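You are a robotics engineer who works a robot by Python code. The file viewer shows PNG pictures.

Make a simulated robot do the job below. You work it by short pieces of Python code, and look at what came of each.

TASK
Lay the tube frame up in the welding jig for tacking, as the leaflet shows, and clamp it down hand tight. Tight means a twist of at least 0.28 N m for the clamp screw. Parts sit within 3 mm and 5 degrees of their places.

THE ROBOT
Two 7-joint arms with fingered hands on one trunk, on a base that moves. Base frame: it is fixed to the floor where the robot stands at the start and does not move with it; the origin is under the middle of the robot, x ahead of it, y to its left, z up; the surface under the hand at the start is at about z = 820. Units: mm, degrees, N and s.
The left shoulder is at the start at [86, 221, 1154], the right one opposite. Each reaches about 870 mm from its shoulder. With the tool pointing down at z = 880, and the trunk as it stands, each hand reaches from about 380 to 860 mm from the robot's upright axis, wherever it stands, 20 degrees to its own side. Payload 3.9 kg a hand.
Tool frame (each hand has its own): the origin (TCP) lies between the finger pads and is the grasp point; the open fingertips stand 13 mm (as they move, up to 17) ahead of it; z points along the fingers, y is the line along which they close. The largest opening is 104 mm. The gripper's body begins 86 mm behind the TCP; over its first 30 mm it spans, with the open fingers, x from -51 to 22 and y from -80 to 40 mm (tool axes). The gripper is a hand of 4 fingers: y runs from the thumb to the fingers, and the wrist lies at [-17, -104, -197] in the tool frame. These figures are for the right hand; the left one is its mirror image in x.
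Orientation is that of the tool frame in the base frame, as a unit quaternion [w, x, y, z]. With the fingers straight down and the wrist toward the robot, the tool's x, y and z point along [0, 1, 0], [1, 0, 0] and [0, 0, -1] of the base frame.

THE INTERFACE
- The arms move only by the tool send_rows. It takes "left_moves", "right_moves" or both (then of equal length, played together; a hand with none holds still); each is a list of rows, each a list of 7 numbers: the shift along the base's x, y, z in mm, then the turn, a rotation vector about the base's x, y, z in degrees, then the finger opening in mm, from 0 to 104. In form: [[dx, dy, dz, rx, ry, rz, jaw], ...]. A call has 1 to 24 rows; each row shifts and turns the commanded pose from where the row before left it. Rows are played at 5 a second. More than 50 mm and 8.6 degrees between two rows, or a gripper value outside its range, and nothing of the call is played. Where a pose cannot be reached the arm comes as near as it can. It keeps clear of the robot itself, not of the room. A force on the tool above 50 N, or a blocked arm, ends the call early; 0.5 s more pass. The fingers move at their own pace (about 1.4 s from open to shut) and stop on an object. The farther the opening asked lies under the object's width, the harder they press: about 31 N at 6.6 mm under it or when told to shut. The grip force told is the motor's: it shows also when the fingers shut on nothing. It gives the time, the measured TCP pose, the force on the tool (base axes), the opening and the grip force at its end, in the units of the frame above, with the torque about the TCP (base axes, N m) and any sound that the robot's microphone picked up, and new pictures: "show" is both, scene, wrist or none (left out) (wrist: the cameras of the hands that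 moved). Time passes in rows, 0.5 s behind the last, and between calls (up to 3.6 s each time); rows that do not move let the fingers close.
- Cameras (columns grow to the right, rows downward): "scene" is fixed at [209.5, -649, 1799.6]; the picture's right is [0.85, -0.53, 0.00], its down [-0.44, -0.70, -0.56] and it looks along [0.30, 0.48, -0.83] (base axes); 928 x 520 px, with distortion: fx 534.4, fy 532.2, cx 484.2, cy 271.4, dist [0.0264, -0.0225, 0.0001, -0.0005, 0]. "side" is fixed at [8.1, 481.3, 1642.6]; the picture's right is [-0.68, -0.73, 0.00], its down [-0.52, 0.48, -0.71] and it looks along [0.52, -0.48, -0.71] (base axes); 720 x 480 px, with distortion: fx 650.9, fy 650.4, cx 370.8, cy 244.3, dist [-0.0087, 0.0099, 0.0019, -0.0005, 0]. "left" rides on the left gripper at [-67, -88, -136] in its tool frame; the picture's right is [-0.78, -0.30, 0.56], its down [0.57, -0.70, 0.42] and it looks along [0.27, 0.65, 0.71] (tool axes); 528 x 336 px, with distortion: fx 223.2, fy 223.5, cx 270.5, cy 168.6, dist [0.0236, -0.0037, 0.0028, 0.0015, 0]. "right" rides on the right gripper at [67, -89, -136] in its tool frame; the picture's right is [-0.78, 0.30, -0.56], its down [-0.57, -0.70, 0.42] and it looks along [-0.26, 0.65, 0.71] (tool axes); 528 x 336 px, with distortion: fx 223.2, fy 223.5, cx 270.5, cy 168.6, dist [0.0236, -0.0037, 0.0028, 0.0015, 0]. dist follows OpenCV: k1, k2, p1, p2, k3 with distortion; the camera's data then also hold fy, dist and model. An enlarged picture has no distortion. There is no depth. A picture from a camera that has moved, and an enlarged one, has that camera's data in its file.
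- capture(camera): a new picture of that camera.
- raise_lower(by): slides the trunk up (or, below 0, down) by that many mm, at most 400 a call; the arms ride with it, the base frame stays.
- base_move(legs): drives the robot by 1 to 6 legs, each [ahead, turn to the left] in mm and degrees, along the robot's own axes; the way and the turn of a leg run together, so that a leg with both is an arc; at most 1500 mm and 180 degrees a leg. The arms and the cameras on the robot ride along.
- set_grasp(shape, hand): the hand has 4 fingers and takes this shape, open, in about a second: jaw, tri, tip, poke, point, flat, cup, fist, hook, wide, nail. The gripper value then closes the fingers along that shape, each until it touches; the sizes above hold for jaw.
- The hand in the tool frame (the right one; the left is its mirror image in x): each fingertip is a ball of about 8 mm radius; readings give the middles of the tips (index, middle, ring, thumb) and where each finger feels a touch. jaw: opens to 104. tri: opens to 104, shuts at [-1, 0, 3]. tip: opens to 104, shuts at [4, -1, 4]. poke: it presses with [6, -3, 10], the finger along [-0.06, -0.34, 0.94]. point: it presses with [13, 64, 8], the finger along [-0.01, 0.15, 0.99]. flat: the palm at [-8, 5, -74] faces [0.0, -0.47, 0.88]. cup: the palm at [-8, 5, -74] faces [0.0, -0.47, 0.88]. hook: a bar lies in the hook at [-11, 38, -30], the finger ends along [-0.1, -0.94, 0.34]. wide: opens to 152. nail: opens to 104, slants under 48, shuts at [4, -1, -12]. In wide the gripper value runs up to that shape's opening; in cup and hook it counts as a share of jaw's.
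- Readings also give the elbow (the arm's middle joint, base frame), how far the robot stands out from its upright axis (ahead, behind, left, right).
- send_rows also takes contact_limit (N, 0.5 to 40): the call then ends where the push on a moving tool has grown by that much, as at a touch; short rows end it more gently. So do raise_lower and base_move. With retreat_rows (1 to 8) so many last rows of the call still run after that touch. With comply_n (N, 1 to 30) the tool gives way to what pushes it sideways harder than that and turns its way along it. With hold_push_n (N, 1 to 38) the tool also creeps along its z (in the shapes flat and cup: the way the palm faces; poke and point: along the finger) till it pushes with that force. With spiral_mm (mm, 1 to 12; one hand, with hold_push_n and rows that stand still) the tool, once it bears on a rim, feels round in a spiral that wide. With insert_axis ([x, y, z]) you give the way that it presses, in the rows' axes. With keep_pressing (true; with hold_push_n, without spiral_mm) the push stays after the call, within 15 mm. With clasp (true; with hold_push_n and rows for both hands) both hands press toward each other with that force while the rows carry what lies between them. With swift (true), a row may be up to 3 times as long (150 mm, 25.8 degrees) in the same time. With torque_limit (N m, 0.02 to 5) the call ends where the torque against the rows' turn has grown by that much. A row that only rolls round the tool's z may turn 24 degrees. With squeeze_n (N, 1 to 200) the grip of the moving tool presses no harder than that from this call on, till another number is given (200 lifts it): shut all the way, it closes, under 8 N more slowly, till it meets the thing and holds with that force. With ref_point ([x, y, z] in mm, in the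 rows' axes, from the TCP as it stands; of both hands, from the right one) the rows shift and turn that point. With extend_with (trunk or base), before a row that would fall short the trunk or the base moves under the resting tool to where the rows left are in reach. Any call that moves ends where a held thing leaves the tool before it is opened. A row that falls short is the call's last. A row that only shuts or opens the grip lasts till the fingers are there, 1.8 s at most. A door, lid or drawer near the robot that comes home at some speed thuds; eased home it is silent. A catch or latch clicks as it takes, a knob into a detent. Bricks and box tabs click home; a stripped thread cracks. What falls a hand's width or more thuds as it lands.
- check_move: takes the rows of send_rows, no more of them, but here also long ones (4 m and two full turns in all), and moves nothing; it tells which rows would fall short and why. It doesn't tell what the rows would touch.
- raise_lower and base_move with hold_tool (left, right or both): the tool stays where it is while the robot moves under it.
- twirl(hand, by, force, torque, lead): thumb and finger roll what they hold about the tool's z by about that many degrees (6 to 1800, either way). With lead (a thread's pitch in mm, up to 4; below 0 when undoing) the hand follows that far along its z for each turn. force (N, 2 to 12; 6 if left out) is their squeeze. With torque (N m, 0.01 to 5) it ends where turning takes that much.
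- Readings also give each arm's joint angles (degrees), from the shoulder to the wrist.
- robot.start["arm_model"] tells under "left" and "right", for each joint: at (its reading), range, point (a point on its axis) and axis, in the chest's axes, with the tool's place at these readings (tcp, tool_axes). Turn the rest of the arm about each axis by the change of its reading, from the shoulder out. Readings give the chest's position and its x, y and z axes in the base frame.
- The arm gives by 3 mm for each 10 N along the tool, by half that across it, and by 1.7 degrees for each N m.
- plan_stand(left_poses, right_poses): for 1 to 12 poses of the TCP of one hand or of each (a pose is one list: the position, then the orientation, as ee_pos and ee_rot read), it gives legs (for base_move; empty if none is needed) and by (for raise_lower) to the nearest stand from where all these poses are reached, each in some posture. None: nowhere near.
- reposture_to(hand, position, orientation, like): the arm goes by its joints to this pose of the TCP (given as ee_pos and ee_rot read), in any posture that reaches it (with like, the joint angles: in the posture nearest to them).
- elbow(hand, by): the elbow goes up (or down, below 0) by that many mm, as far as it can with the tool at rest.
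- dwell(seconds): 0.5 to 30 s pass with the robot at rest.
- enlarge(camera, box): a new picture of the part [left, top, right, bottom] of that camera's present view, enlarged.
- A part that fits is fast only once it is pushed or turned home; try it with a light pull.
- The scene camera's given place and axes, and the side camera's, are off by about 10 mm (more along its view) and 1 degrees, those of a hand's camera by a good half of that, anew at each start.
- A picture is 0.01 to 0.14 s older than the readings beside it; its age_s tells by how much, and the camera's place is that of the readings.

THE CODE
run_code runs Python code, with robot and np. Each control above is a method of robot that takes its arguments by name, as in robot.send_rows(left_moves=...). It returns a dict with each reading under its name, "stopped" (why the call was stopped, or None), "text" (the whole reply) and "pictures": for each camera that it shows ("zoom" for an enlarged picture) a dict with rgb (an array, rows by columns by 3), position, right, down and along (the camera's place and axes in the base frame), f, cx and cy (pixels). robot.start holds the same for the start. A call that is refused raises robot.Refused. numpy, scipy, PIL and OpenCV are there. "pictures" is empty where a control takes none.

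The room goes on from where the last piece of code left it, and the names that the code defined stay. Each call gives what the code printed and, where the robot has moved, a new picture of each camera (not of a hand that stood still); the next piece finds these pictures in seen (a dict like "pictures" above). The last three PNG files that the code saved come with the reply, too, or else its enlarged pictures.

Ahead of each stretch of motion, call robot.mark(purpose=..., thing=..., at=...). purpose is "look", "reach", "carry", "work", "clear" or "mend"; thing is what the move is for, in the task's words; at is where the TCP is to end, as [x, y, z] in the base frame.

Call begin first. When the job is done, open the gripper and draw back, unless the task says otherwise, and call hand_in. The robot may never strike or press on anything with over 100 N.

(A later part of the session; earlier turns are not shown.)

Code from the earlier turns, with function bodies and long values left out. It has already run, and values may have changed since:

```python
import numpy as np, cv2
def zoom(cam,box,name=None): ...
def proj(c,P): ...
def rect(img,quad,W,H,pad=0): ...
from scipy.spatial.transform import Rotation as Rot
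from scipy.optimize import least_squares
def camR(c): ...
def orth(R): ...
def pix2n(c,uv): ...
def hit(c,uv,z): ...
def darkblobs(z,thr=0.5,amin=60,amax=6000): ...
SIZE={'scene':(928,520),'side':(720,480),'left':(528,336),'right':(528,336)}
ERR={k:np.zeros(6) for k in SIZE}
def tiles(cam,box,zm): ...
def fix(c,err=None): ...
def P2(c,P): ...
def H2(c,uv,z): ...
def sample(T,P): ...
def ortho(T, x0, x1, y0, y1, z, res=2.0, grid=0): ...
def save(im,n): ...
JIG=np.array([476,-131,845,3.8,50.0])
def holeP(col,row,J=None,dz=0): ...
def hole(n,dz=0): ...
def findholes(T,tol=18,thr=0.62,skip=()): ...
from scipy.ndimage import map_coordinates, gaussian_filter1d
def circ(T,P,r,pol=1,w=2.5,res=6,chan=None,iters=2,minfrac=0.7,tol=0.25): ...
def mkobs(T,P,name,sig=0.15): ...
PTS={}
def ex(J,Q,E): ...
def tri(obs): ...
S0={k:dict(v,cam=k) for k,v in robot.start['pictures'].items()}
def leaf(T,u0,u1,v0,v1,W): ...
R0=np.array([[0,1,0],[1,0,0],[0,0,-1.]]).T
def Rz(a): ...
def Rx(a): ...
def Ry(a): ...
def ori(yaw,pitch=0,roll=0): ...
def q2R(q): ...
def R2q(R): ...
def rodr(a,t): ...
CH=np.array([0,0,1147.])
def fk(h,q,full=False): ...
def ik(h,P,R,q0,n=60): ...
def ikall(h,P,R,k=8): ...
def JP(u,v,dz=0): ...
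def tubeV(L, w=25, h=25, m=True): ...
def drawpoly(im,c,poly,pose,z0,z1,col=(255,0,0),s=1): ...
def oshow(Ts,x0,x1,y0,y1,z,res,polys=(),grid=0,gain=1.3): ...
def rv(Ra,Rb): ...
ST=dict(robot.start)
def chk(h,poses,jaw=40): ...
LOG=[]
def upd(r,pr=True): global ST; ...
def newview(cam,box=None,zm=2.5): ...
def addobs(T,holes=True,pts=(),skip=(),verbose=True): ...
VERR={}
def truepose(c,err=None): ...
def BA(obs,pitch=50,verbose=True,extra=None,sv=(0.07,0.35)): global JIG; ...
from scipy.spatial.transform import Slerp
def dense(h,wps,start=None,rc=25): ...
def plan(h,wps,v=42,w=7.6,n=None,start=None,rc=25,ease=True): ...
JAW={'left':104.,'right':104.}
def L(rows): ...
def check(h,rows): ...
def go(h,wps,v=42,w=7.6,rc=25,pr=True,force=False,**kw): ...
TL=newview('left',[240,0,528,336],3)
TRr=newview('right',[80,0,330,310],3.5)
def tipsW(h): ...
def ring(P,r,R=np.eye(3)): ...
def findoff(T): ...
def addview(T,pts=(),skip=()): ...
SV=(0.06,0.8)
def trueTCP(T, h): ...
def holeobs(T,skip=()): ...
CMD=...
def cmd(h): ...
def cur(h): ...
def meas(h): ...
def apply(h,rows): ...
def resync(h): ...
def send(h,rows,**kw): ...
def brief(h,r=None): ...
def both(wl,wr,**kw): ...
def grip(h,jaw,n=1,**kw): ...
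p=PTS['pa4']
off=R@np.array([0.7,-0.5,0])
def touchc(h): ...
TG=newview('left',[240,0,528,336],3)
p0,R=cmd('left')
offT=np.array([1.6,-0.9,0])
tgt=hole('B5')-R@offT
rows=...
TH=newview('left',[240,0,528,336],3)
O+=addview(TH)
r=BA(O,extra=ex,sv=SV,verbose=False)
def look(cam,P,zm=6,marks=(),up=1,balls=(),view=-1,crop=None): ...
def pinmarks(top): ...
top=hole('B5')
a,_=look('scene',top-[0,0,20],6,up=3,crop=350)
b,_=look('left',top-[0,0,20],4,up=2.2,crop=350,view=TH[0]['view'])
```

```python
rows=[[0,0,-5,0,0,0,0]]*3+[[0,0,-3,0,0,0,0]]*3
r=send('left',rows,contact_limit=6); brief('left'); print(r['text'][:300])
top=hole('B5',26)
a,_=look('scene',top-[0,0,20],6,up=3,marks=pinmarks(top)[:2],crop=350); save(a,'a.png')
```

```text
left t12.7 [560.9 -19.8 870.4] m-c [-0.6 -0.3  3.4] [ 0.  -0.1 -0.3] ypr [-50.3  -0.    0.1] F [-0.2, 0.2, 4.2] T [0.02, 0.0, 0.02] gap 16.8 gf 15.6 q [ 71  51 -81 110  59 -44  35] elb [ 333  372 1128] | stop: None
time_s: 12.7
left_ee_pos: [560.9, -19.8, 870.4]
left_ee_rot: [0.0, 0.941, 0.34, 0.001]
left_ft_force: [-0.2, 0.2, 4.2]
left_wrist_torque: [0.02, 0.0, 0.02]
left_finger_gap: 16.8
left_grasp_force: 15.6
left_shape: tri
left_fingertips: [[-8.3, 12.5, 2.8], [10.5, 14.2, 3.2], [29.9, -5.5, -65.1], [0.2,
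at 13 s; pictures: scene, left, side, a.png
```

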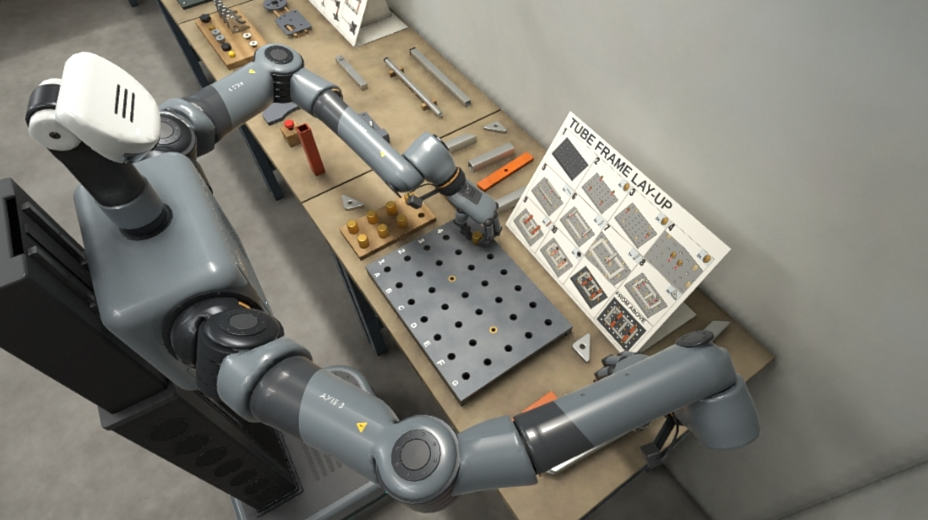

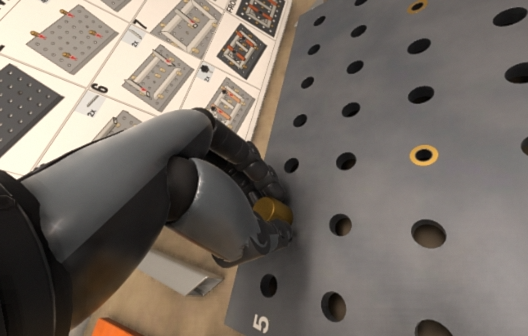

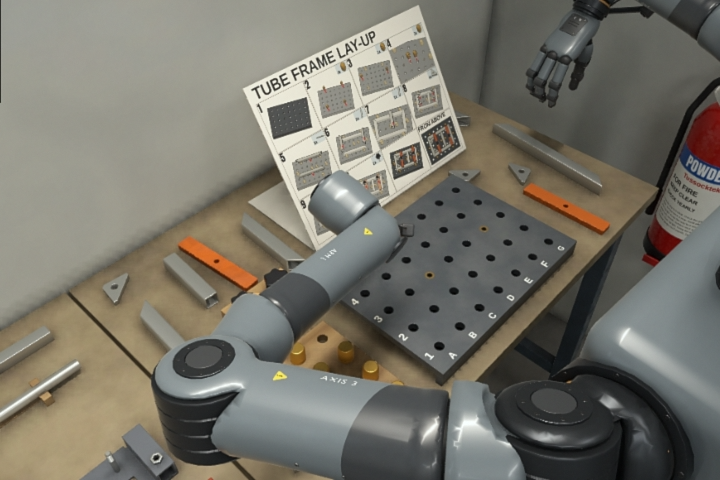

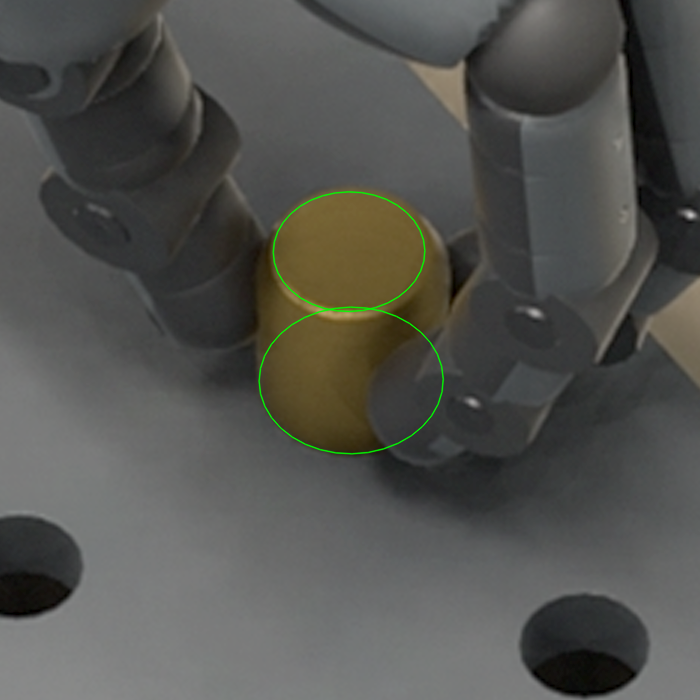

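```python
offT=np.array([1.7,-0.9,0])
def nearq(h,P,R):
    q,e,m=ik(h,np.array(P,float),R,ST[h+'_joint angles']); return np.round(q).astype(int),round(e,1),round(m)
for n,y in [('pa3',-50),('pb4',-50),('pb3',-50),('pa2',-50),('pb2',-55),('pb2',-70),('pa1',-75),('pb1',-75),('pb1',-90)]:
    p=PTS[n]; print(n,y,nearq('left',p-[0,0,9],ori(y)),chk('left',[([p[0],p[1],905],ori(y)),(p-[0,0,9],ori(y))])['text'].split('\n')[0])
def pin_fetch(n,yaw,first_open=True):
    p,R=cmd('left'); Rn=ori(yaw); g=PTS[n]-Rn@offT; g[2]=PTS[n][2]-9
    robot.mark(purpose='clear',thing='locating pin',at=[p[0],p[1],p[2]+35])
    send('left',[[0,0,0,0,0,0,36]])
    robot.mark(purpose='reach',thing='locating pin',at=g.tolist())
    go('left',[([p[0],p[1],912],R,36),([g[0],g[1],905],Rn,36),(g,Rn,36)],rc=18,v=40)
    grip('left',0,squeeze_n=15); print('   touch',ST['left_touch'])
    assert 13<ST['left_finger_gap']<22
def pin_carry(hn,yaw):
    p0,R=cmd('left'); Rn=ori(yaw); tgt=hole(hn)-Rn@offT; tgt[2]=888
    robot.mark(purpose='carry',thing='locating pin to '+hn,at=[tgt[0],tgt[1],870])
    rows=np.vstack([[[0,0,6,0,0,0,0],[0,0,12,0,0,0,0]],plan('left',[([p0[0],p0[1],922],R,0),([tgt[0],tgt[1],920],Rn,0),(tgt,Rn,0)],start=(p0+[0,0,18],R,0),v=40,rc=16)])
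    c=check('left',rows); assert c.startswith('every'),c
    r=send('left',rows); brief('left'); assert not r['stopped'],r['text']
def pin_seat():
    r=send('left',[[0,0,-5,0,0,0,0]]*3+[[0,0,-3,0,0,0,0]]*2,contact_limit=6); brief('left')
    return ST['left_ee_pos'][2]<872
pin_fetch('pa3',-50); pin_carry('F5',-50); print(pin_seat())
a,_=look('scene',hole('F5',10),6,up=2,marks=pinmarks(hole('F5',26))[:2],crop=250);b,_=look('scene',hole('B5',10),6,up=2,marks=pinmarks(hole('B5',26))[:2],crop=250); save(np.hstack([a,b]),'a.png')
```

```text
pa3 -50 (array([ 56,  85, -81, 139,  50, -35,  34]), np.float64(0.0), 5) every row is in reach
pb4 -50 (array([ 58,  88, -79, 131,  69, -31,  15]), np.float64(0.0), 13) every row is in reach
pb3 -50 (array([ 53,  94, -79, 140,  59, -30,  23]), np.float64(0.0), 4) every row is in reach
pa2 -50 (array([  93,   88, -129,  144,   23,  -25,   61]), np.float64(14.4), 0) every row is in reach
pb2 -55 (array([-10,  40, -10, 144,  52, -81, -13]), np.float64(6.0), 0) every row is in reach
pb2 -70 (array([ 37,  97, -57, 144,  87, -34, -15]), np.float64(0.2), 0) every row is in reach
pa1 -75 (array([ -10,   13,  -15,  144,   43, -105,  -37]), np.float64(21.7), 0) every row is in reach
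pb1 -75 (array([-13,  27,  -4, 144,  59, -98, -36]), np.float64(34.6), 0) every row is in reach
pb1 -90 (array([ -5,  64, -10, 144,  86, -74, -40]), np.float64(1.8), 0) every row is in reach
left t17.2 [444.2 125.1 854.8] m-c [-0.9  3.2  1.1] [-0.1 -0.  -0.2] ypr [-50.2  -0.1  -0. ] F [-0.5, 0.2, -0.2] T [0.01, 0.01, 0.03] gap 36.5 gf 0.0 q [ 56  86 -81 140  50 -35  33] elb [ 200  488 1164] | stop: None
left t18.5 [445.  125.1 853.7] m-c [-0.1  3.2 -0. ] [ 0.1 -0.1 -0.1] ypr [-50.1   0.1   0.1] F [0.1, -0.3, -0.2] T [0.02, -0.01, 0.03] gap 17.2 gf 12.6 q [ 56  86 -81 140  50 -35  33] elb [ 200  488 1164] | stop: None
   touch [[-6.6, 11.4, 4.0], [7.5, 11.7, 3.2], None, [0.3, -11.0, 3.0]]
left t21.9 [ 576.4 -220.   888.7] m-c [-0.6 -1.1  0.7] [ 0.1  0.  -0.2] ypr [-50.2   0.1   0. ] F [1.0, -0.6, -1.1] T [0.02, -0.01, -0.03] gap 15.2 gf 15.4 q [ 83  15 -82  79  62 -49  39] elb [ 374  189 1126] | stop: None
left t23.1 [ 578.6 -218.6  881.2] m-c [0. 0. 0.] [0. 0. 0.] ypr [-50.1   0.1   0.1] F [0.3, 0.5, -0.5] T [-0.02, -0.02, -0.02] gap 15.5 gf 15.8 q [ 82  15 -82  78  61 -49  39] elb [ 375  188 1119] | stop: stopped in row 4 (left hand): the force on the tool changed by as much as was asked; the commanded pose now lies on the row's line, as far along as the tool got
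False
at 23 s; pictures: scene, left, side, a.png
```

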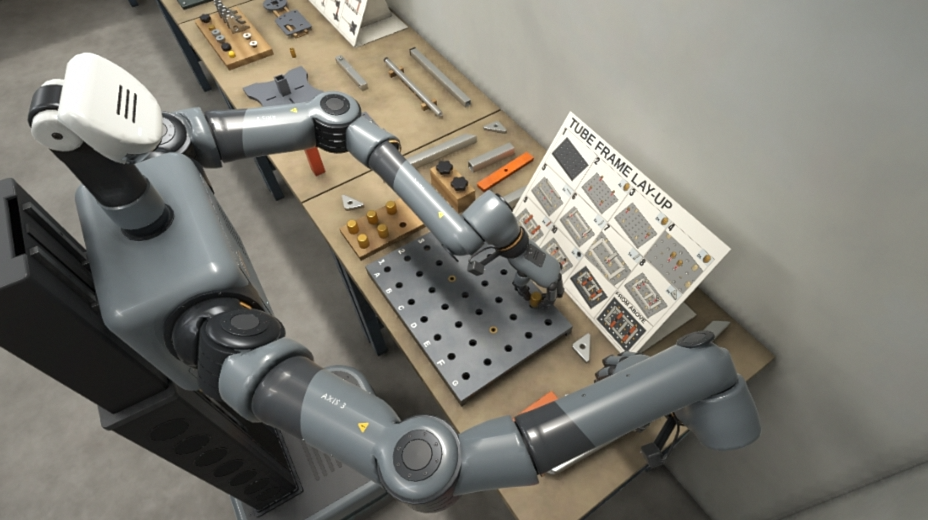

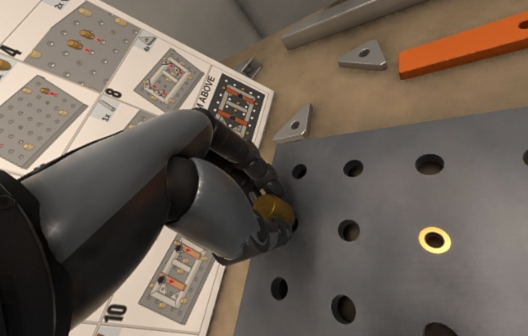

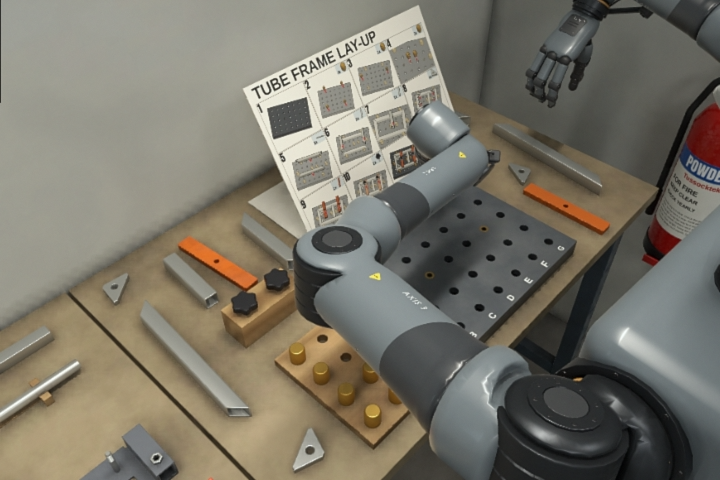

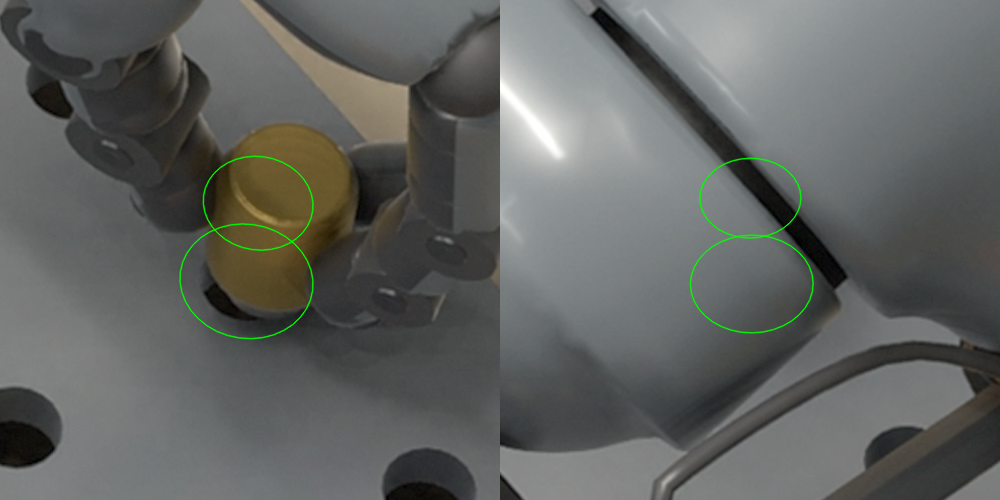

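```python
def pincentre(h='left'):
    t=np.array([x for x in ST[h+'_touch'] if x is not None],float)
    f=least_squares(lambda c:np.hypot(*(t[:,:2]-c).T)-11.6,[1,0]); return np.r_[f.x,0]
def pinfromtips(h='left'):
    t=np.array(ST[h+'_fingertips'])[[0,1,3]]
    f=least_squares(lambda c:np.hypot(*(t[:,:2]-c[:2]).T)-c[2],[1,0,18]); return f.x
print(ST['left_touch'],ST['left_fingertips'],pincentre(),pinfromtips())
for l in LOG:
    if l.get('left_touch') and sum(x is not None for x in l['left_touch'])==3:
        t=np.array([x for x in l['left_touch'] if x is not None],float); f=least_squares(lambda c:np.hypot(*(t[:,:2]-c).T)-11.6,[1,0])
        t=np.array(l['left_fingertips'])[[0,1,3]]; g=least_squares(lambda c:np.hypot(*(t[:,:2]-c[:2]).T)-c[2],[1,0,18])
        print(l['time_s'],np.round(f.x,1),np.round(g.x,1),l['left_fingertips'])
TH=newview('left',[240,60,528,336],3); O+=addview(TH,skip=['F5'])
r=BA(O,extra=ex,sv=SV,verbose=False); print(JIG,trueTCP(TH,'left'))
p,R=meas('left'); p=p+trueTCP(TH,'left'); c=p+R@pincentre(); print('TCP',p,'pin',c,'hole',hole('F5'))
top=c+[0,0,9]
a,za=look('scene',top-[0,0,20],6,up=3,marks=[ring(top,9.3),ring(top-[0,0,26],11.5),ring(hole('F5'),8)],crop=350)
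b,zb=look('left',top-[0,0,20],4,up=2.2,marks=[ring(top,9.3),ring(top-[0,0,26],11.5),ring(hole('F5'),8)],crop=350,view=TH[0]['view'])
save(np.hstack([a,b]),'a.png')
```

```text
[[-3.8, 10.8, 4.0], [8.4, 11.1, 4.6], None, [-0.1, -10.9, 2.8]] [[-8.5, 15.3, 3.8], [10.9, 14.9, 4.8], [30.3, -5.7, -63.7], [0.9, -16.2, 3.3]] [2.38876936 0.82614876 0.        ] [ 0.90835117  0.95503178 17.15503381]
8.7 [ 2. -1.] [ 2.4 -0.7 18.1] [[-8.4, 13.9, 4.3], [10.9, 15.3, 3.9], [30.9, -6.8, -55.1], [-0.1, -18.6, 2.3]]
11.2 [2.2 0.3] [ 3.5 -1.  17.9] [[-8.3, 12.5, 2.8], [10.9, 15.3, 3.9], [29.9, -5.5, -65.1], [0.2, -18.6, 2.1]]
12.7 [2.6 0. ] [ 2.4 -1.3 17.5] [[-8.3, 12.5, 2.8], [10.5, 14.2, 3.2], [29.9, -5.5, -65.1], [0.2, -18.6, 2.1]]
18.5 [0.6 1.6] [ 0.9 -0.1 18.1] [[-8.5, 15.3, 3.8], [10.9, 14.9, 4.8], [30.7, -7.3, -54.5], [-0.1, -18.2, 2.9]]
21.9 [1.3 1.3] [ 0.9  1.  17.2] [[-8.5, 15.3, 3.8], [10.9, 14.9, 4.8], [30.3, -5.7, -63.7], [0.9, -16.2, 3.3]]
23.1 [2.4 0.8] [ 0.9  1.  17.2] [[-8.5, 15.3, 3.8], [10.9, 14.9, 4.8], [30.3, -5.7, -63.7], [0.9, -16.2, 3.3]]
shift [-1.2 -0.3  0. ] left 6 E4(-0.0,-0.2) E5(-0.1,-0.2) F4(-0.0,-0.0) G3(0.1,0.1) G4(0.0,0.1) G5(-0.1,0.1)
[ 470.23200263 -125.08100964  852.8495254     4.38041965   50.00043139] [0.60543471 0.27528045 0.34902502]
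TCP [ 579.20543471 -218.32471955  881.54902502] pin [ 581.56828838 -217.42714669  881.55415592] hole [ 577.57864892 -217.15186627  852.8495254 ]
at 23 s; pictures: a.png
```

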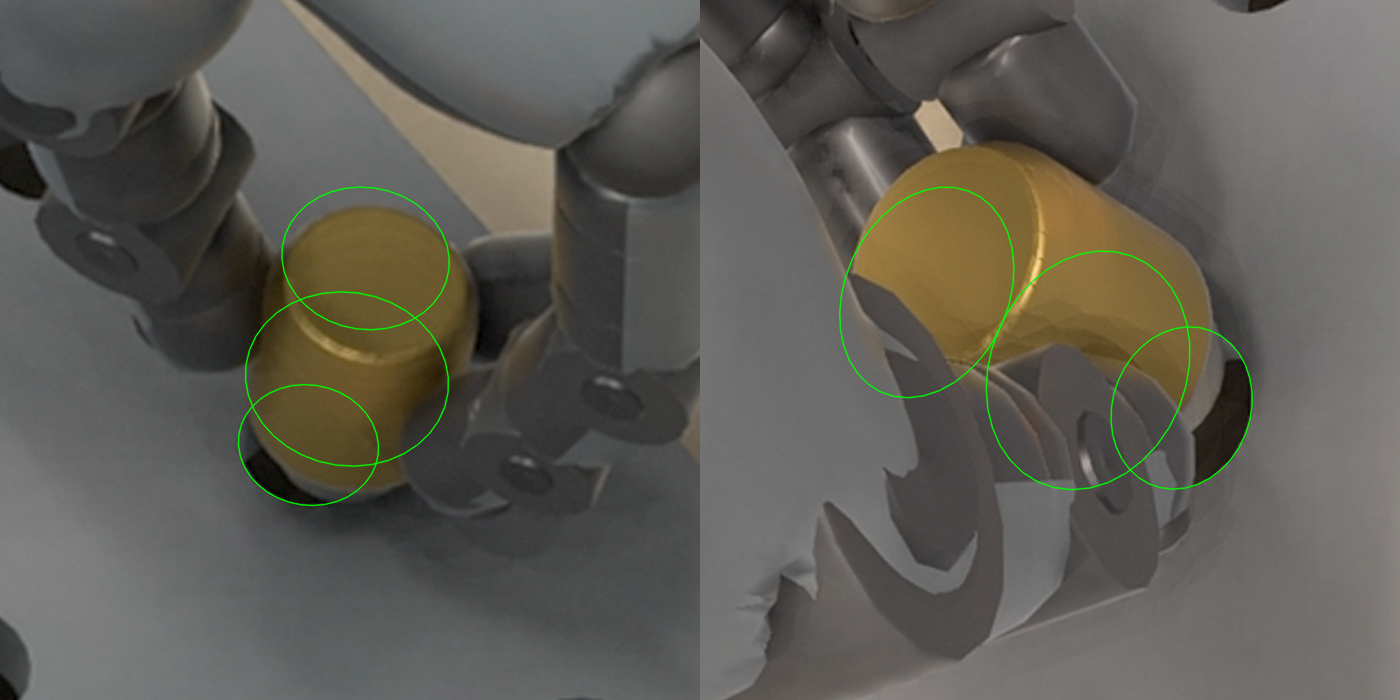

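```python
def shiftpx(z,P,d,up): return P2(z,P)[0]+np.array(d)/up
t2=tri([(za,shiftpx(za,top,[373-366,285-258],3)),(zb,shiftpx(zb,top,[27,-40],2.2))]); print(t2,t2-hole('F5'))
def rimfit(z,P,r=9.5):
    # bright rim / edge of the pin's top at plane P[2]
    return circ([z],P,r,0,w=1.6,minfrac=0.25,iters=3)
ca=rimfit(za,t2);cb=rimfit(zb,t2);print(ca,cb)
a=oshow([[za],[zb]],t2[0]-25,t2[0]+25,t2[1]-25,t2[1]+25,t2[2],12,polys=[(ring([0,0,0],9.5)[:,:2],np.r_[t2[:2],0])],gain=1.6)
save(np.hstack(a),'a.png')
```

```text
[ 579.9019456  -221.0627955   890.88269836] [ 2.32329668 -3.91092922 38.03317296]
(array([ 580.35923601, -220.84179496,  890.88269836]), np.float64(10.177928135728447), np.float64(0.7777777777777778)) (array([ 580.34059776, -220.70101945,  890.88269836]), np.float64(9.878692301336267), np.float64(0.4888888888888889))
at 23 s; pictures: a.png
```

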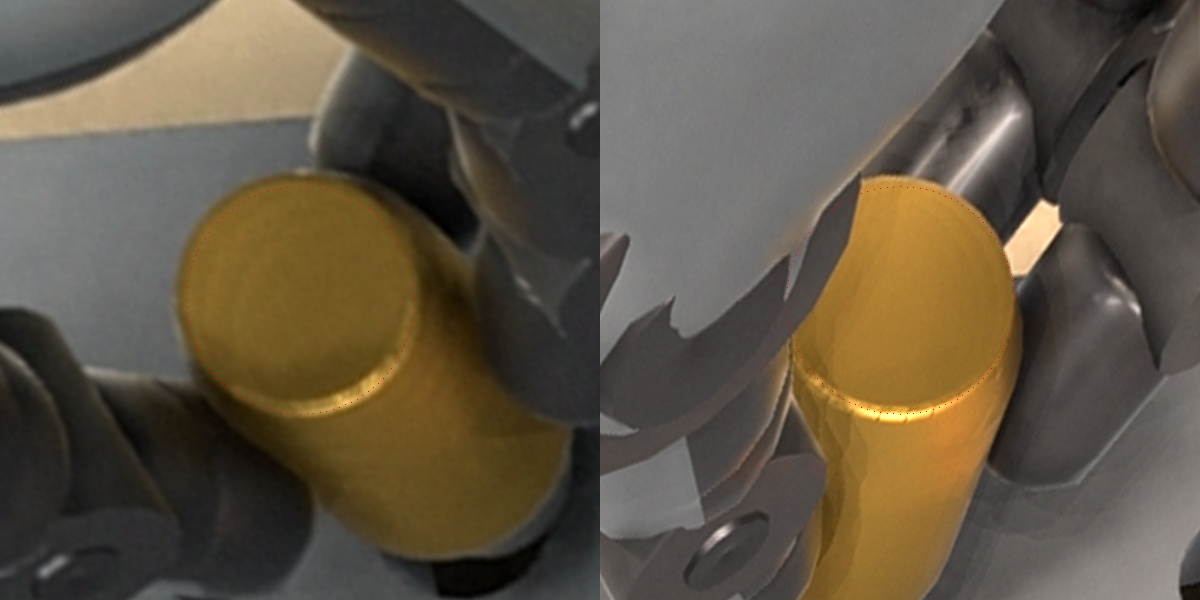

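```python
robot.mark(purpose='carry',thing='locating pin to F5',at=[576.5,-215,870])
r=send('left',[[-1.2,1.8,1.2,0,0,0,0],[-1.2,1.9,0,0,0,0,0],[0,0,-4,0,0,0,0],[0,0,-4,0,0,0,0],[0,0,-4,0,0,0,0],[0,0,-3,0,0,0,0]],contact_limit=6); brief('left')
a,_=look('scene',hole('F5',10),6,up=2,marks=pinmarks(hole('F5',25.5))[:2],crop=250); save(a,'a.png')
```

```text
left t24.7 [ 575.1 -215.2  879.9] m-c [0. 0. 0.] [0. 0. 0.] ypr [-50.2  -0.    0.1] F [-0.2, 0.2, -1.3] T [0.02, 0.0, 0.01] gap 17.4 gf 15.8 q [ 82  16 -82  80  60 -49  40] elb [ 377  194 1115] | stop: stopped in row 5 (left hand): the force on the tool changed by as much as was asked; the commanded pose now lies on the row's line, as far along as the tool got
at 25 s; pictures: scene, left, side, a.png
```

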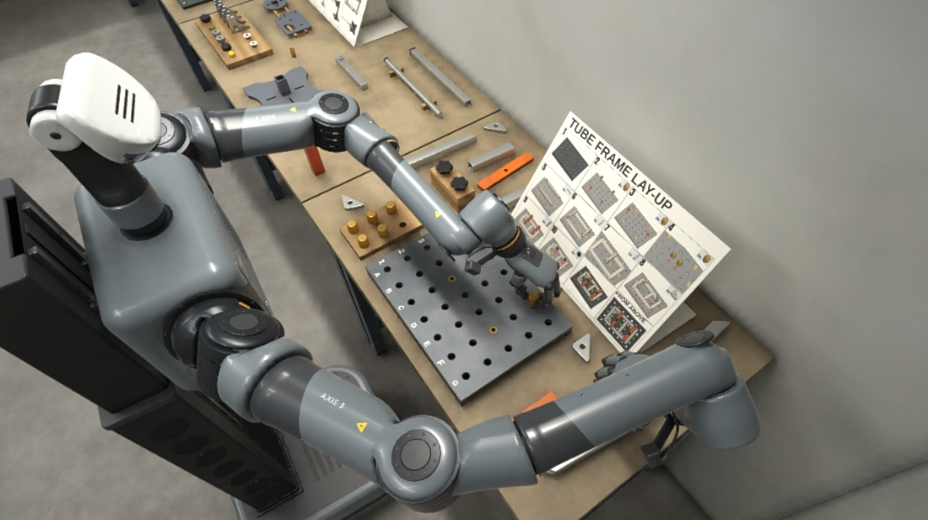

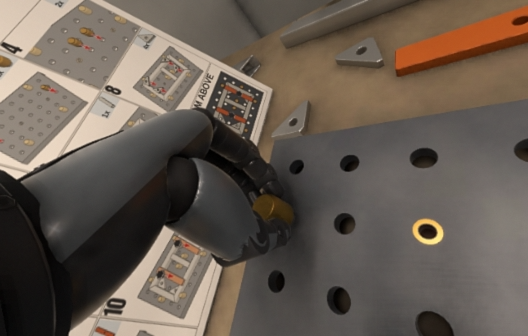

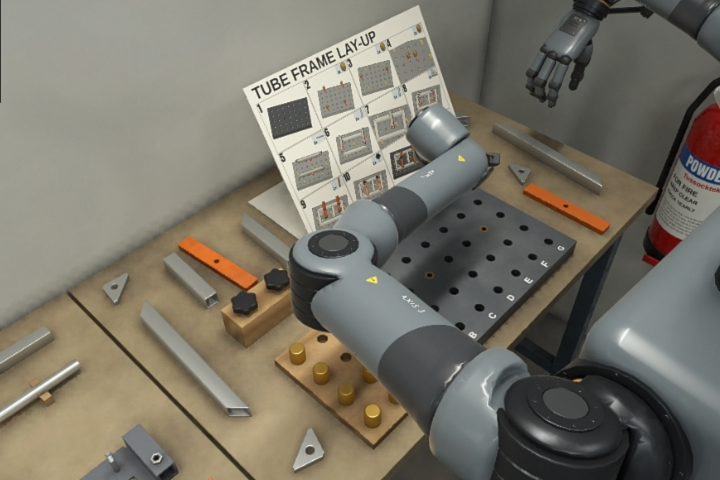

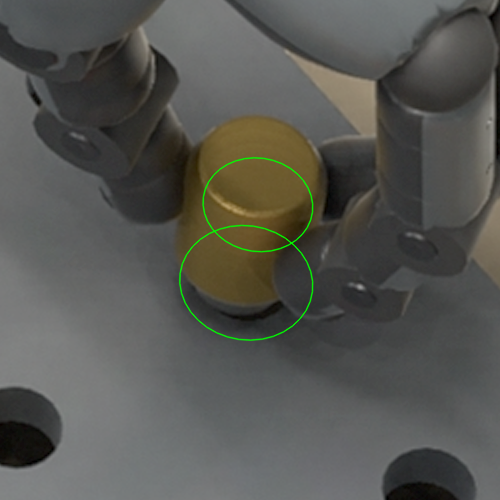

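```python
def viewfix(h,box=None,zm=3,skip=(),pts=()):
    """tiles of a hand camera, posed on the jig holes (view error only)"""
    T=newview(h,box or ([240,60,528,336] if h=='left' else [0,60,290,336]),zm)
    key=(h,T[0]['view']); ob=holeobs(T,skip)
    if len(ob)>=3:
        c=T[0]; Pw=np.array([hole(o['id']) for o in ob]); N=np.array([o['n'] for o in ob])
        def res(e):
            R,p=truepose(dict(c,view=-5),ERR[h]+e); q=(Pw-p)@R
            r=((q[:,:2]/q[:,2:]-N)*q[:,2:]).ravel()/0.12
            return np.r_[np.sign(r)*np.sqrt(2*(np.sqrt(1+r*r/4)-1)*4+1e-12),e[:3]/np.radians(0.06),e[3:]/0.8]
        f=least_squares(res,np.zeros(6),x_scale=[1e-3]*3+[1]*3); VERR[key]=f.x
        print('view',len(ob),'holes; TCP corr',np.round(trueTCP(T,h),1),'rms',round(np.sqrt(np.mean(f.fun[:-6]**2))*0.12,2))
    else: VERR[key]=np.zeros(6); print('view: few holes',len(ob))
    return T,ob
def pintop(T,guess,show='a.png'):
    a,za=look('scene',guess-[0,0,15],6); b,zb=look('left',guess-[0,0,10],4,view=T[0]['view'])
    g=np.array(guess,float); best=None
    # search rim circle on a grid in both views
    th=np.radians(np.arange(0,360,6)); res=5; w=18
    def emap(z,zz):
        im=ortho([z],g[0]-w,g[0]+w,g[1]-w,g[1]+w,zz,res).astype(np.float32)
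        gold=cv2.GaussianBlur(im[...,0]-im[...,2],(0,0),1.2); lum=cv2.GaussianBlur(im.mean(2),(0,0),1.0)
        ridge=np.clip(lum-cv2.GaussianBlur(lum,(0,0),4),0,25)*(gold>25)
        gx=cv2.Sobel(gold,cv2.CV_32F,1,0)/8;gy=cv2.Sobel(gold,cv2.CV_32F,0,1)/8
        return ridge,gx,gy
    n=2*w*res; ks=np.arange(-5*res,5*res+1)
    K=lambda r:(np.cos(th)*r*res,np.sin(th)*r*res)
    out=[]
    for dz in np.arange(-3,3.1,0.5):
        S=0
        for z in (za,zb):
            ridge,gx,gy=emap(z,g[2]+dz); I,J=np.meshgrid(ks+n/2,ks+n/2,indexing='ij')
            dx,dy=K(9.45); s1=map_coordinates(ridge,[I[...,None]+dy,J[...,None]+dx],order=1).mean(-1)
            dx,dy=K(10.0); co=[I[...,None]+dy,J[...,None]+dx]
            s2=np.clip(-(map_coordinates(gx,co,order=1)*np.cos(th)+map_coordinates(gy,co,order=1)*np.sin(th)),0,10).mean(-1)
            S=S+s1+s2
        i,j=np.unravel_index(S.argmax(),S.shape); out.append((S.max(),g+[-ks[i]/res,-ks[j]/res,dz]))
    t=max(out,key=lambda x:x[0])[1]
    if show:
        a=oshow([[za],[zb]],t[0]-25,t[0]+25,t[1]-25,t[1]+25,t[2],8,polys=[(ring([0,0,0],9.5)[:,:2],np.r_[t[:2],0])],gain=1.6); save(np.hstack(a),show)
    return t
TH,ob=viewfix('left',skip=['F5']); p,R=meas('left'); p=p+trueTCP(TH,'left')
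t=pintop(TH,p+R@[0,1.5,-9]); print(p,t,t-hole('F5'),R.T@(t-p))
```

```text
view 6 holes; TCP corr [-0.4 -2.2  1.2] rms 0.05
[ 574.72548679 -217.38046418  881.05183473] [ 576.86811995 -216.33951176  890.05283753] [-0.71052897  0.81235452 37.20331213] [ 2.32970023  0.57670008 -8.996245  ]
at 25 s; pictures: a.png
```

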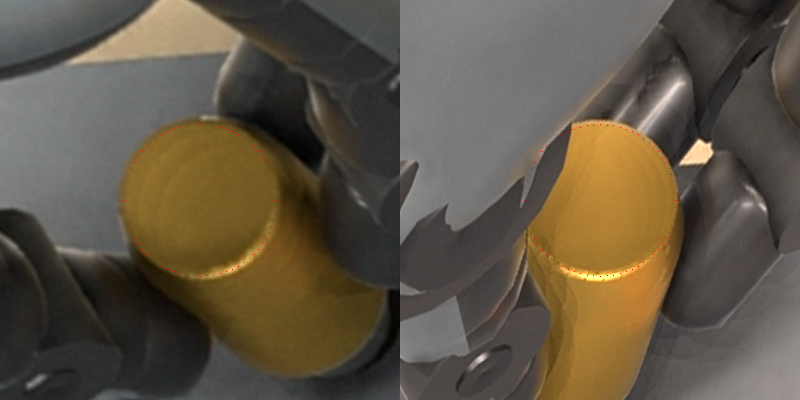

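```python
r=robot.capture(camera='left'); print(r['text'], list(r.keys()))
MOUNT={}
for h in('left','right'):
    c=robot.start['pictures'][h]; p=np.array(robot.start[h+'_ee_pos']); R=q2R(robot.start[h+'_ee_rot'])
    MOUNT[h]=(R.T@(c['position']-p),R.T@orth(camR(c))); print(h,MOUNT[h][0])
def toolfrom(c,true=True):
    h=c['cam']; R=orth(camR(c)); p=np.array(c['position'])
    if true:
        e=VERR.get((h,c.get('view',0)),np.zeros(6)); p=p+R@e[3:]; R=R@Rot.from_rotvec(e[:3]).as_matrix()
    Rt=R@MOUNT[h][1].T; return p-Rt@MOUNT[h][0],Rt
print(toolfrom(TH[0],False)[0],toolfrom(TH[0])[0],meas('left')[0]); p,R=toolfrom(TH[0]); print(R.T@(t-p))
print(toolfrom(TG[0],False)[0],toolfrom(TL[0],False)[0])
```

```text
taken ['stopped', 'text', 'taken', 'pictures']
left [ -66.   -89.4 -135.4]
right [  66.49139301  -87.30860699 -135.32971514]
[ 574.9758177  -214.79306256  879.48624427] [ 574.60390221 -217.14501002  880.67358838] [ 575.1 -215.2  879.9]
[ 2.26519769  0.83504336 -9.37642821]
[494.14139943 124.4856574  854.32394672] [494.97372949 126.31687446 887.12315401]
at 25 s; pictures: none, as the robot has not moved
```

```python
MOUNT['left']=(np.array([-67,-88,-136.]),MOUNT['left'][1]); MOUNT['right']=(np.array([67,-89,-136.]),MOUNT['right'][1])
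for o_ in {o['c'].get('view',0):o for o in O if o['c']['cam']=='left'}.values(): print(o_['c'].get('view',0),np.round(toolfrom(o_['c'])[0],1),np.round(toolfrom(o_['c'],False)[0],1))
p,R=toolfrom(TH[0]); print(p,R.T@(t-p))
r=send('left',[[0.7,-0.8,0,0,0,0,0]])
r=send('left',[[0,0,0,0,0,0,0]]*3,hold_push_n=8,spiral_mm=2); brief('left'); print(r['text'][:600])
a,_=look('scene',hole('F5',10),6,up=2,marks=pinmarks(hole('F5',25.5))[:2],crop=250); save(a,'a.png')
```

```text
0 [ 564.1  218.4 1131.7] [ 564.4  219.5 1131.9]
1 [498.8 128.2 984.2] [497.8 128.6 984.7]
2 [494.2 128.6 885.6] [494.8 128.  886.5]
4 [493.9 126.5 854.2] [494.  126.2 853.7]
5 [560.9 -18.4 890.9] [560.5 -18.1 890. ]
6 [ 577.7 -219.5  881.5] [ 577.1 -219.8  881.2]
[ 574.47758362 -215.42912509  880.07376964] [ 1.26519769  2.23504336 -9.97642821]
left t42.6 [ 576.5 -216.8  868.4] m-c [0. 0. 0.] [0. 0. 0.] ypr [-50.1   0.    0.3] F [0.6, 1.4, 4.4] T [-0.02, 0.01, 0.01] gap 16.8 gf 14.5 q [ 79  14 -81  78  58 -49  39] elb [ 375  190 1105] | stop: None
time_s: 42.6
left_ee_pos: [576.5, -216.8, 868.4]
left_ee_rot: [-0.001, 0.94, 0.341, 0.002]
left_ft_force: [0.6, 1.4, 4.4]
left_mean force: [0.69, 0.32, 4.24]
left_wrist_torque: [-0.02, 0.01, 0.01]
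left_finger_gap: 16.8
left_grasp_force: 14.5
left_shape: tri
left_fingertips: [[-7.8, 15.4, 3.5], [10.9, 14.9, 4.8], [30.3, -5.7, -63.7], [1.0, -17.1, 3.0]]
left_touch: [[-6.1, 11.0, 2.7], [7.8, 10.6, 3.8], -, [1.2, -10.9, 2.7]]
left_joint angles: [79.4, 14.2, -81.0, 77.7, 58.1, -49.0, 39.0]
left_elbow: [374.8, 189.9, 1105.3]
right_ee_pos: [542.4, -496.7, 984.8]
right_ee_rot: [0.001, 0.021, 1.0, -0.0
at 43 s; pictures: scene, left, side, a.png
```

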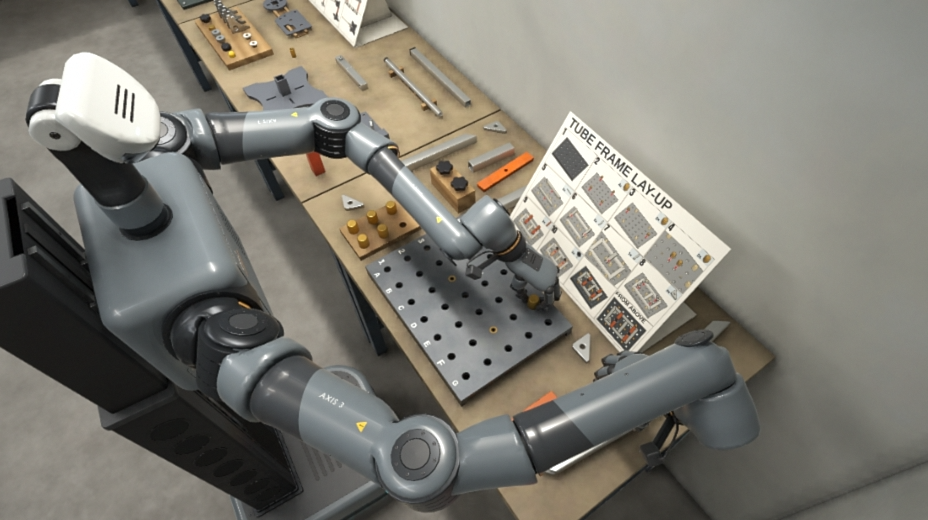

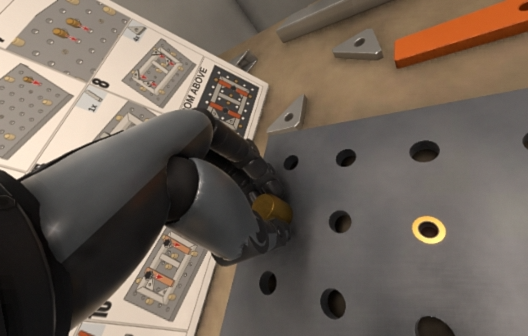

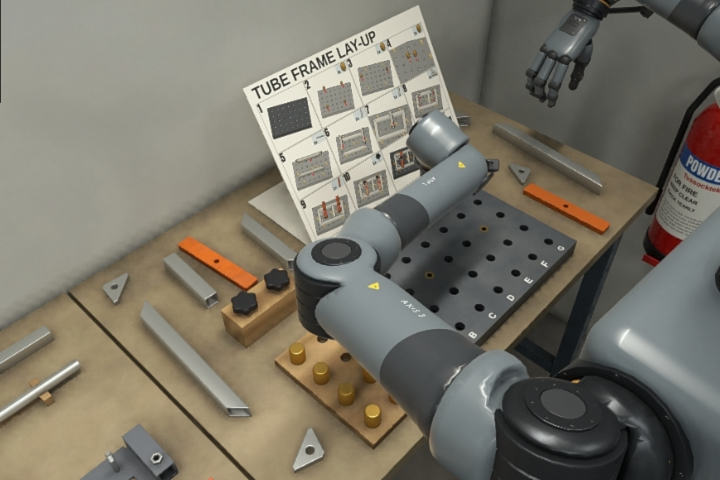

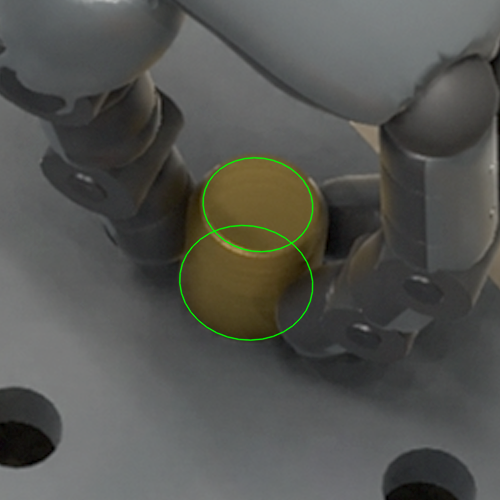

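```python
print(r['text'][-900:])
def track(h,poses,q0,dz=0,dx=0,dy=0,step=30):
    global CH
    old=CH.copy(); CH=np.array([dx,dy,1147.+dz]); out=[]; q=np.array(q0,float); last=None
    for P,R in poses:
        P=np.array(P,float); worst=99
        if last is not None:
            n=int(max(np.linalg.norm(P-last[0])/step,np.linalg.norm(rv(last[1],R))/8))+1
            sl=Slerp([0,1],Rot.from_matrix([last[1],R]))
            for s in np.linspace(0,1,n+1)[1:-1]:
                q,e,m=ik(h,last[0]+(P-last[0])*s,sl(s).as_matrix(),q,n=18); worst=min(worst,m if e<3 else -e)
        q,e,m=ik(h,P,R,q,n=30); last=(P,R)
        out.append('%s e%.0f m%.0f w%.0f elb%s'%(np.round(q).astype(int),e,m,worst,np.round(fk(h,q,True)[2][3]).astype(int)))
    CH=old; return out
q0=ST['left_joint angles']
seq=[('F5',hole('F5',17),-50),('pb4',PTS['pb4']-[0,0,9],-50),('B1',hole('B1',17),-60),('pb3',PTS['pb3']-[0,0,9],-50),('F1',hole('F1',17),-50),('pb2',PTS['pb2']-[0,0,9],-60),('A3',hole('A3',17),-50),('pa2',PTS['pa2']-[0,0,9],-60),('G3',hole('G3',17),-50),('pb1',PTS['pb1']-[0,0,9],-75),('D3',hole('D3',17),-50),('pa1',PTS['pa1']-[0,0,9],-75),('E3',hole('E3',17),-50)]
for dz in(0,150):
    print(dz)
    for s,o in zip(seq,track('left',[(p,ori(y)) for n,p,y in seq],q0,dz)): print('  ',s[0],o)
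```

```text
, 14.2, -81.0, 77.7, 58.1, -49.0, 39.0]
left_elbow: [374.8, 189.9, 1105.3]
right_ee_pos: [542.4, -496.7, 984.8]
right_ee_rot: [0.001, 0.021, 1.0, -0.001]
right_ft_force: [0.3, 0.4, -0.4]
right_mean force: [-0.04, -0.03, -0.08]
right_wrist_torque: [-0.02, 0.01, 0.02]
right_finger_gap: 61.1
right_grasp_force: 0.1
right_shape: jaw
right_fingertips: [[10.2, 38.1, 3.6], [-11.6, 38.3, 4.2], [-32.7, 37.9, -0.2], [0.5, -38.0, 3.0]]
right_joint angles: [61.6, 80.7, -51.6, 58.3, 127.3, -99.1, -90.8]
right_elbow: [231.4, -474.9, 1177.1]
left joints allow a turn about the tool's z of: [50.0, -80.0]
the left tool went since the first touch: [0.4, -0.4, -0.6]
trunk travel left (down, up): [-600.0, 340.0]
robot x, y, heading: [0.5, 1.9, -0.1]
stands out: [635.0, 235.0, 287.0, 650.0]
chest position: [-0.5, -0.3, 1147.2]
chest axes: [[1.0, 0.0004, 0.0006], [-0.0004, 1.0, -0.0005], [-0.0006, 0.0005, 1.0]]
0
   F5 [ 79  14 -80  78  58 -50  38] e0 m37 w99 elb[ 372  190 1101]
   pb4 [ 48  86 -68 131  69 -35  13] e0 m13 w14 elb[ 188  493 1157]
   B1 [ 10  18 -47 139  22 -91   4] e0 m5 w2 elb[141 292 873]
   pb3 [ -2  34 -10 136  48 -85 -12] e0 m8 w4 elb[ 91 381 904]
   F1 [ 53   8 -73 108  25 -80  51] e0 m31 w6 elb[314 196 976]
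   pb2 [ -8  30  -7 143  51 -91 -23] e0 m1 w1 elb[ 55 363 893]
   A3 [ 19  31 -37 130  34 -83  11] e0 m14 w2 elb[192 347 912]
   pa2 [ -4  24 -17 142  42 -92 -19] e0 m2 w4 elb[ 75 335 879]
   G3 [ 66   3 -71  84  38 -66  44] e0 m26 w4 elb[ 342  154 1032]
   pb1 [ -13   25   -4  144   58 -100  -37] e33 m0 w-22 elb[ 28 343 885]
   D3 [ 40  18 -56 112  29 -79  28] e0 m32 w-20 elb[281 264 943]
   pa1 [ -10   13  -15  144   43 -105  -37] e21 m0 w-10 elb[ 44 281 863]
   E3 [ 46  12 -59 104  29 -77  32] e0 m35 w-3 elb[301 228 960]
150
   F5 [ 67   2 -88  57  50 -35  36] e0 m25 w99 elb[ 339  151 1178]
   pb4 [ 41  71 -81 113  47 -22  19] e0 m31 w32 elb[ 213  471 1229]
   B1 [ 29  45 -78 124  18 -50  32] e0 m20 w20 elb[ 217  395 1110]
   pb3 [ 27  74 -71 121  37 -26  22] e0 m23 w19 elb[ 170  485 1214]
   F1 [ 38   5 -81  91  10 -62  48] e0 m28 w22 elb[ 255  200 1069]
   pb2 [ 28  79 -77 127  39 -22  13] e0 m17 w17 elb[ 162  494 1238]
   A3 [ 32  49 -70 116  27 -46  31] e0 m28 w18 elb[ 226  409 1131]
   pa2 [ 25  70 -72 126  35 -30  16] e0 m18 w20 elb[ 171  477 1195]
   G3 [ 58  -3 -84  66  31 -47  48] e0 m20 w19 elb[ 311  138 1140]
   pb1 [ 43  83 -95 132  49 -16  -4] e0 m12 w13 elb[ 179  495 1275]
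   D3 [ 41  23 -75  98  23 -53  39] e0 m46 w13 elb[ 281  286 1099]
   pa1 [ 33  75 -84 131  43 -26   1] e0 m13 w15 elb[ 182  484 1226]
   E3 [ 42  13 -73  89  22 -55  37] e0 m36 w15 elb[ 281  236 1089]
at 43 s; pictures: none, as the robot has not moved
```

```python
def lift_trunk(by):
    global CH
    r=upd(robot.raise_lower(by=by))
    for h in CMD: CMD[h][0]=CMD[h][0]+[0,0,by]
    CH=CH+[0,0,by]; print(r['stopped'],r['chest position']); brief('left');brief('right')
def truetcp(h,**kw):
    T,ob=viewfix(h,**kw)
    if len(ob)>=3: p,R=toolfrom(T[0])
    else: p=(toolfrom(T[0],False)[0]+meas(h)[0])/2; R=meas(h)[1]
    return p,R,T
USED=['B5','F5']
offT=np.array([1.6,-0.3,0])
def pin_grip(n):
    p,R,T=truetcp('left',skip=USED,box=[240,0,528,336]); d=PTS[n]-R@offT-p; d[2]=0; print('   true-cmd',np.round(p-CMD['left'][0],1),'corr',np.round(d,1))
    rows=[[0,0,0,0,0,0,0]]
    if np.linalg.norm(d)>0.8: rows=[[d[0],d[1],0,0,0,0,33]]+rows
    send('left',rows,squeeze_n=15); brief('left'); print('   touch',ST['left_touch'],np.round(pincentre(),1))
    assert 13<ST['left_finger_gap']<22
def pin_reach(n,yaw,up=True):
    p,R=cmd('left'); Rn=ori(yaw); g=PTS[n]-Rn@offT; g[2]=PTS[n][2]-9
    if up:
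        robot.mark(purpose='clear',thing='locating pin',at=[p[0],p[1],p[2]+35]); send('left',[[0,0,0,0,0,0,36]])
    robot.mark(purpose='reach',thing='locating pin',at=g.tolist())
    go('left',([([p[0],p[1],914],R,36)] if up else [])+[([g[0],g[1],908],Rn,36),(g,Rn,36)],rc=18,v=42)
def pin_align(hn):
    p,R,T=truetcp('left',skip=USED+[hn])
    t=pintop(T,p+R@[1.5,0.5,-9.6]); d=hole(hn)-t; print('   true-cmd',np.round(p-CMD['left'][0],1),'top in tool',np.round(R.T@(t-p),1),'corr',np.round(d,1))
    return d
def pin_seat(hn,d):
    H=-d[2]-25.3+2.5   # way down, with a little press
    rows=[[d[0],d[1],-2,0,0,0,0]]+[[0,0,-(H-2)/5,0,0,0,0]]*5
    r=send('left',rows,contact_limit=8); brief('left'); ok=ST['left_ee_pos'][2]<872.5
    if ok: USED.append(hn)
    return ok
p,R=cmd('left')
robot.mark(purpose='clear',thing='locating pin',at=[p[0],p[1],p[2]+150]); send('left',[[0,0,0,0,0,0,36]]); lift_trunk(150)
pin_reach('pb4',-50,up=False); pin_grip('pb4'); pin_carry('B1',-60); d=pin_align('B1')
```

```text
None [1.8, -0.9, 1297.0]
left t47.2 [ 575.8 -217.7 1016.2] m-c [-0.7 -0.9 -2.2] [-0.1  0.3 -0.1] ypr [-50.3   0.1  -0.1] F [-0.7, 0.5, 0.1] T [-0.02, -0.01, 0.03] gap 37.7 gf 0.1 q [ 79  14 -81  78  58 -49  39] elb [ 374  191 1252] | stop: None
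right t47.2 [ 542.8 -497.8 1134.4] m-c [-2.2 -0.8 -0.6] [ 0.   0.  -0.4] ypr [87.6  0.   0. ] F [0.0, 0.1, -0.5] T [0.0, 0.02, 0.0] gap 61.1 gf 0.0 q [ 61  81 -51  58 127 -99 -91] elb [ 226 -476 1328] | stop: None
left t50.3 [489.9 175.7 852.6] m-c [-1.4 -0.5 -1.1] [ 0.1  0.1 -0.3] ypr [-50.3   0.1  -0.1] F [-0.2, 0.1, 0.9] T [-0.01, 0.01, 0.02] gap 37.7 gf 0.1 q [ 46  72 -88 112  42 -19  26] elb [ 227  468 1244] | stop: None
view 8 holes; TCP corr [1.1 0.1 0.6] rms 0.02
   true-cmd [-1.4 -1.  -0.7] corr [1.4 1.  0. ]
left t52.3 [495.9 176.4 852.3] m-c [ 3.2 -0.8 -1.4] [ 0.1  0.1 -0.2] ypr [-50.2   0.1  -0.1] F [1.0, 0.2, 0.2] T [0.02, 0.0, 0.02] gap 14.8 gf 15.0 q [ 47  72 -88 112  43 -19  26] elb [ 226  466 1240] | stop: None
   touch [[-5.8, 7.1, 3.5], [7.6, 7.6, 2.7], None, [0.9, -15.0, 2.6]] [ 1.2 -2.7  0. ]
left t55.1 [361.5 -35.  887.4] m-c [-0.1 -0.9 -0.6] [-0.1  0.3  0.1] ypr [-59.9   0.1  -0.3] F [0.7, 0.1, -0.9] T [-0.01, 0.01, 0.01] gap 13.6 gf 14.6 q [ 44  49 -90 126  17 -47  46] elb [ 266  400 1158] | stop: None
view 7 holes; TCP corr [-0.3 -0.9  0. ] rms 0.04
   true-cmd [-0.1 -1.2 -1.1] top in tool [  0.   -2.9 -10.1] corr [  2.7  -0.2 -44.1]
at 55 s; pictures: scene, right, left, side, a.png
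```

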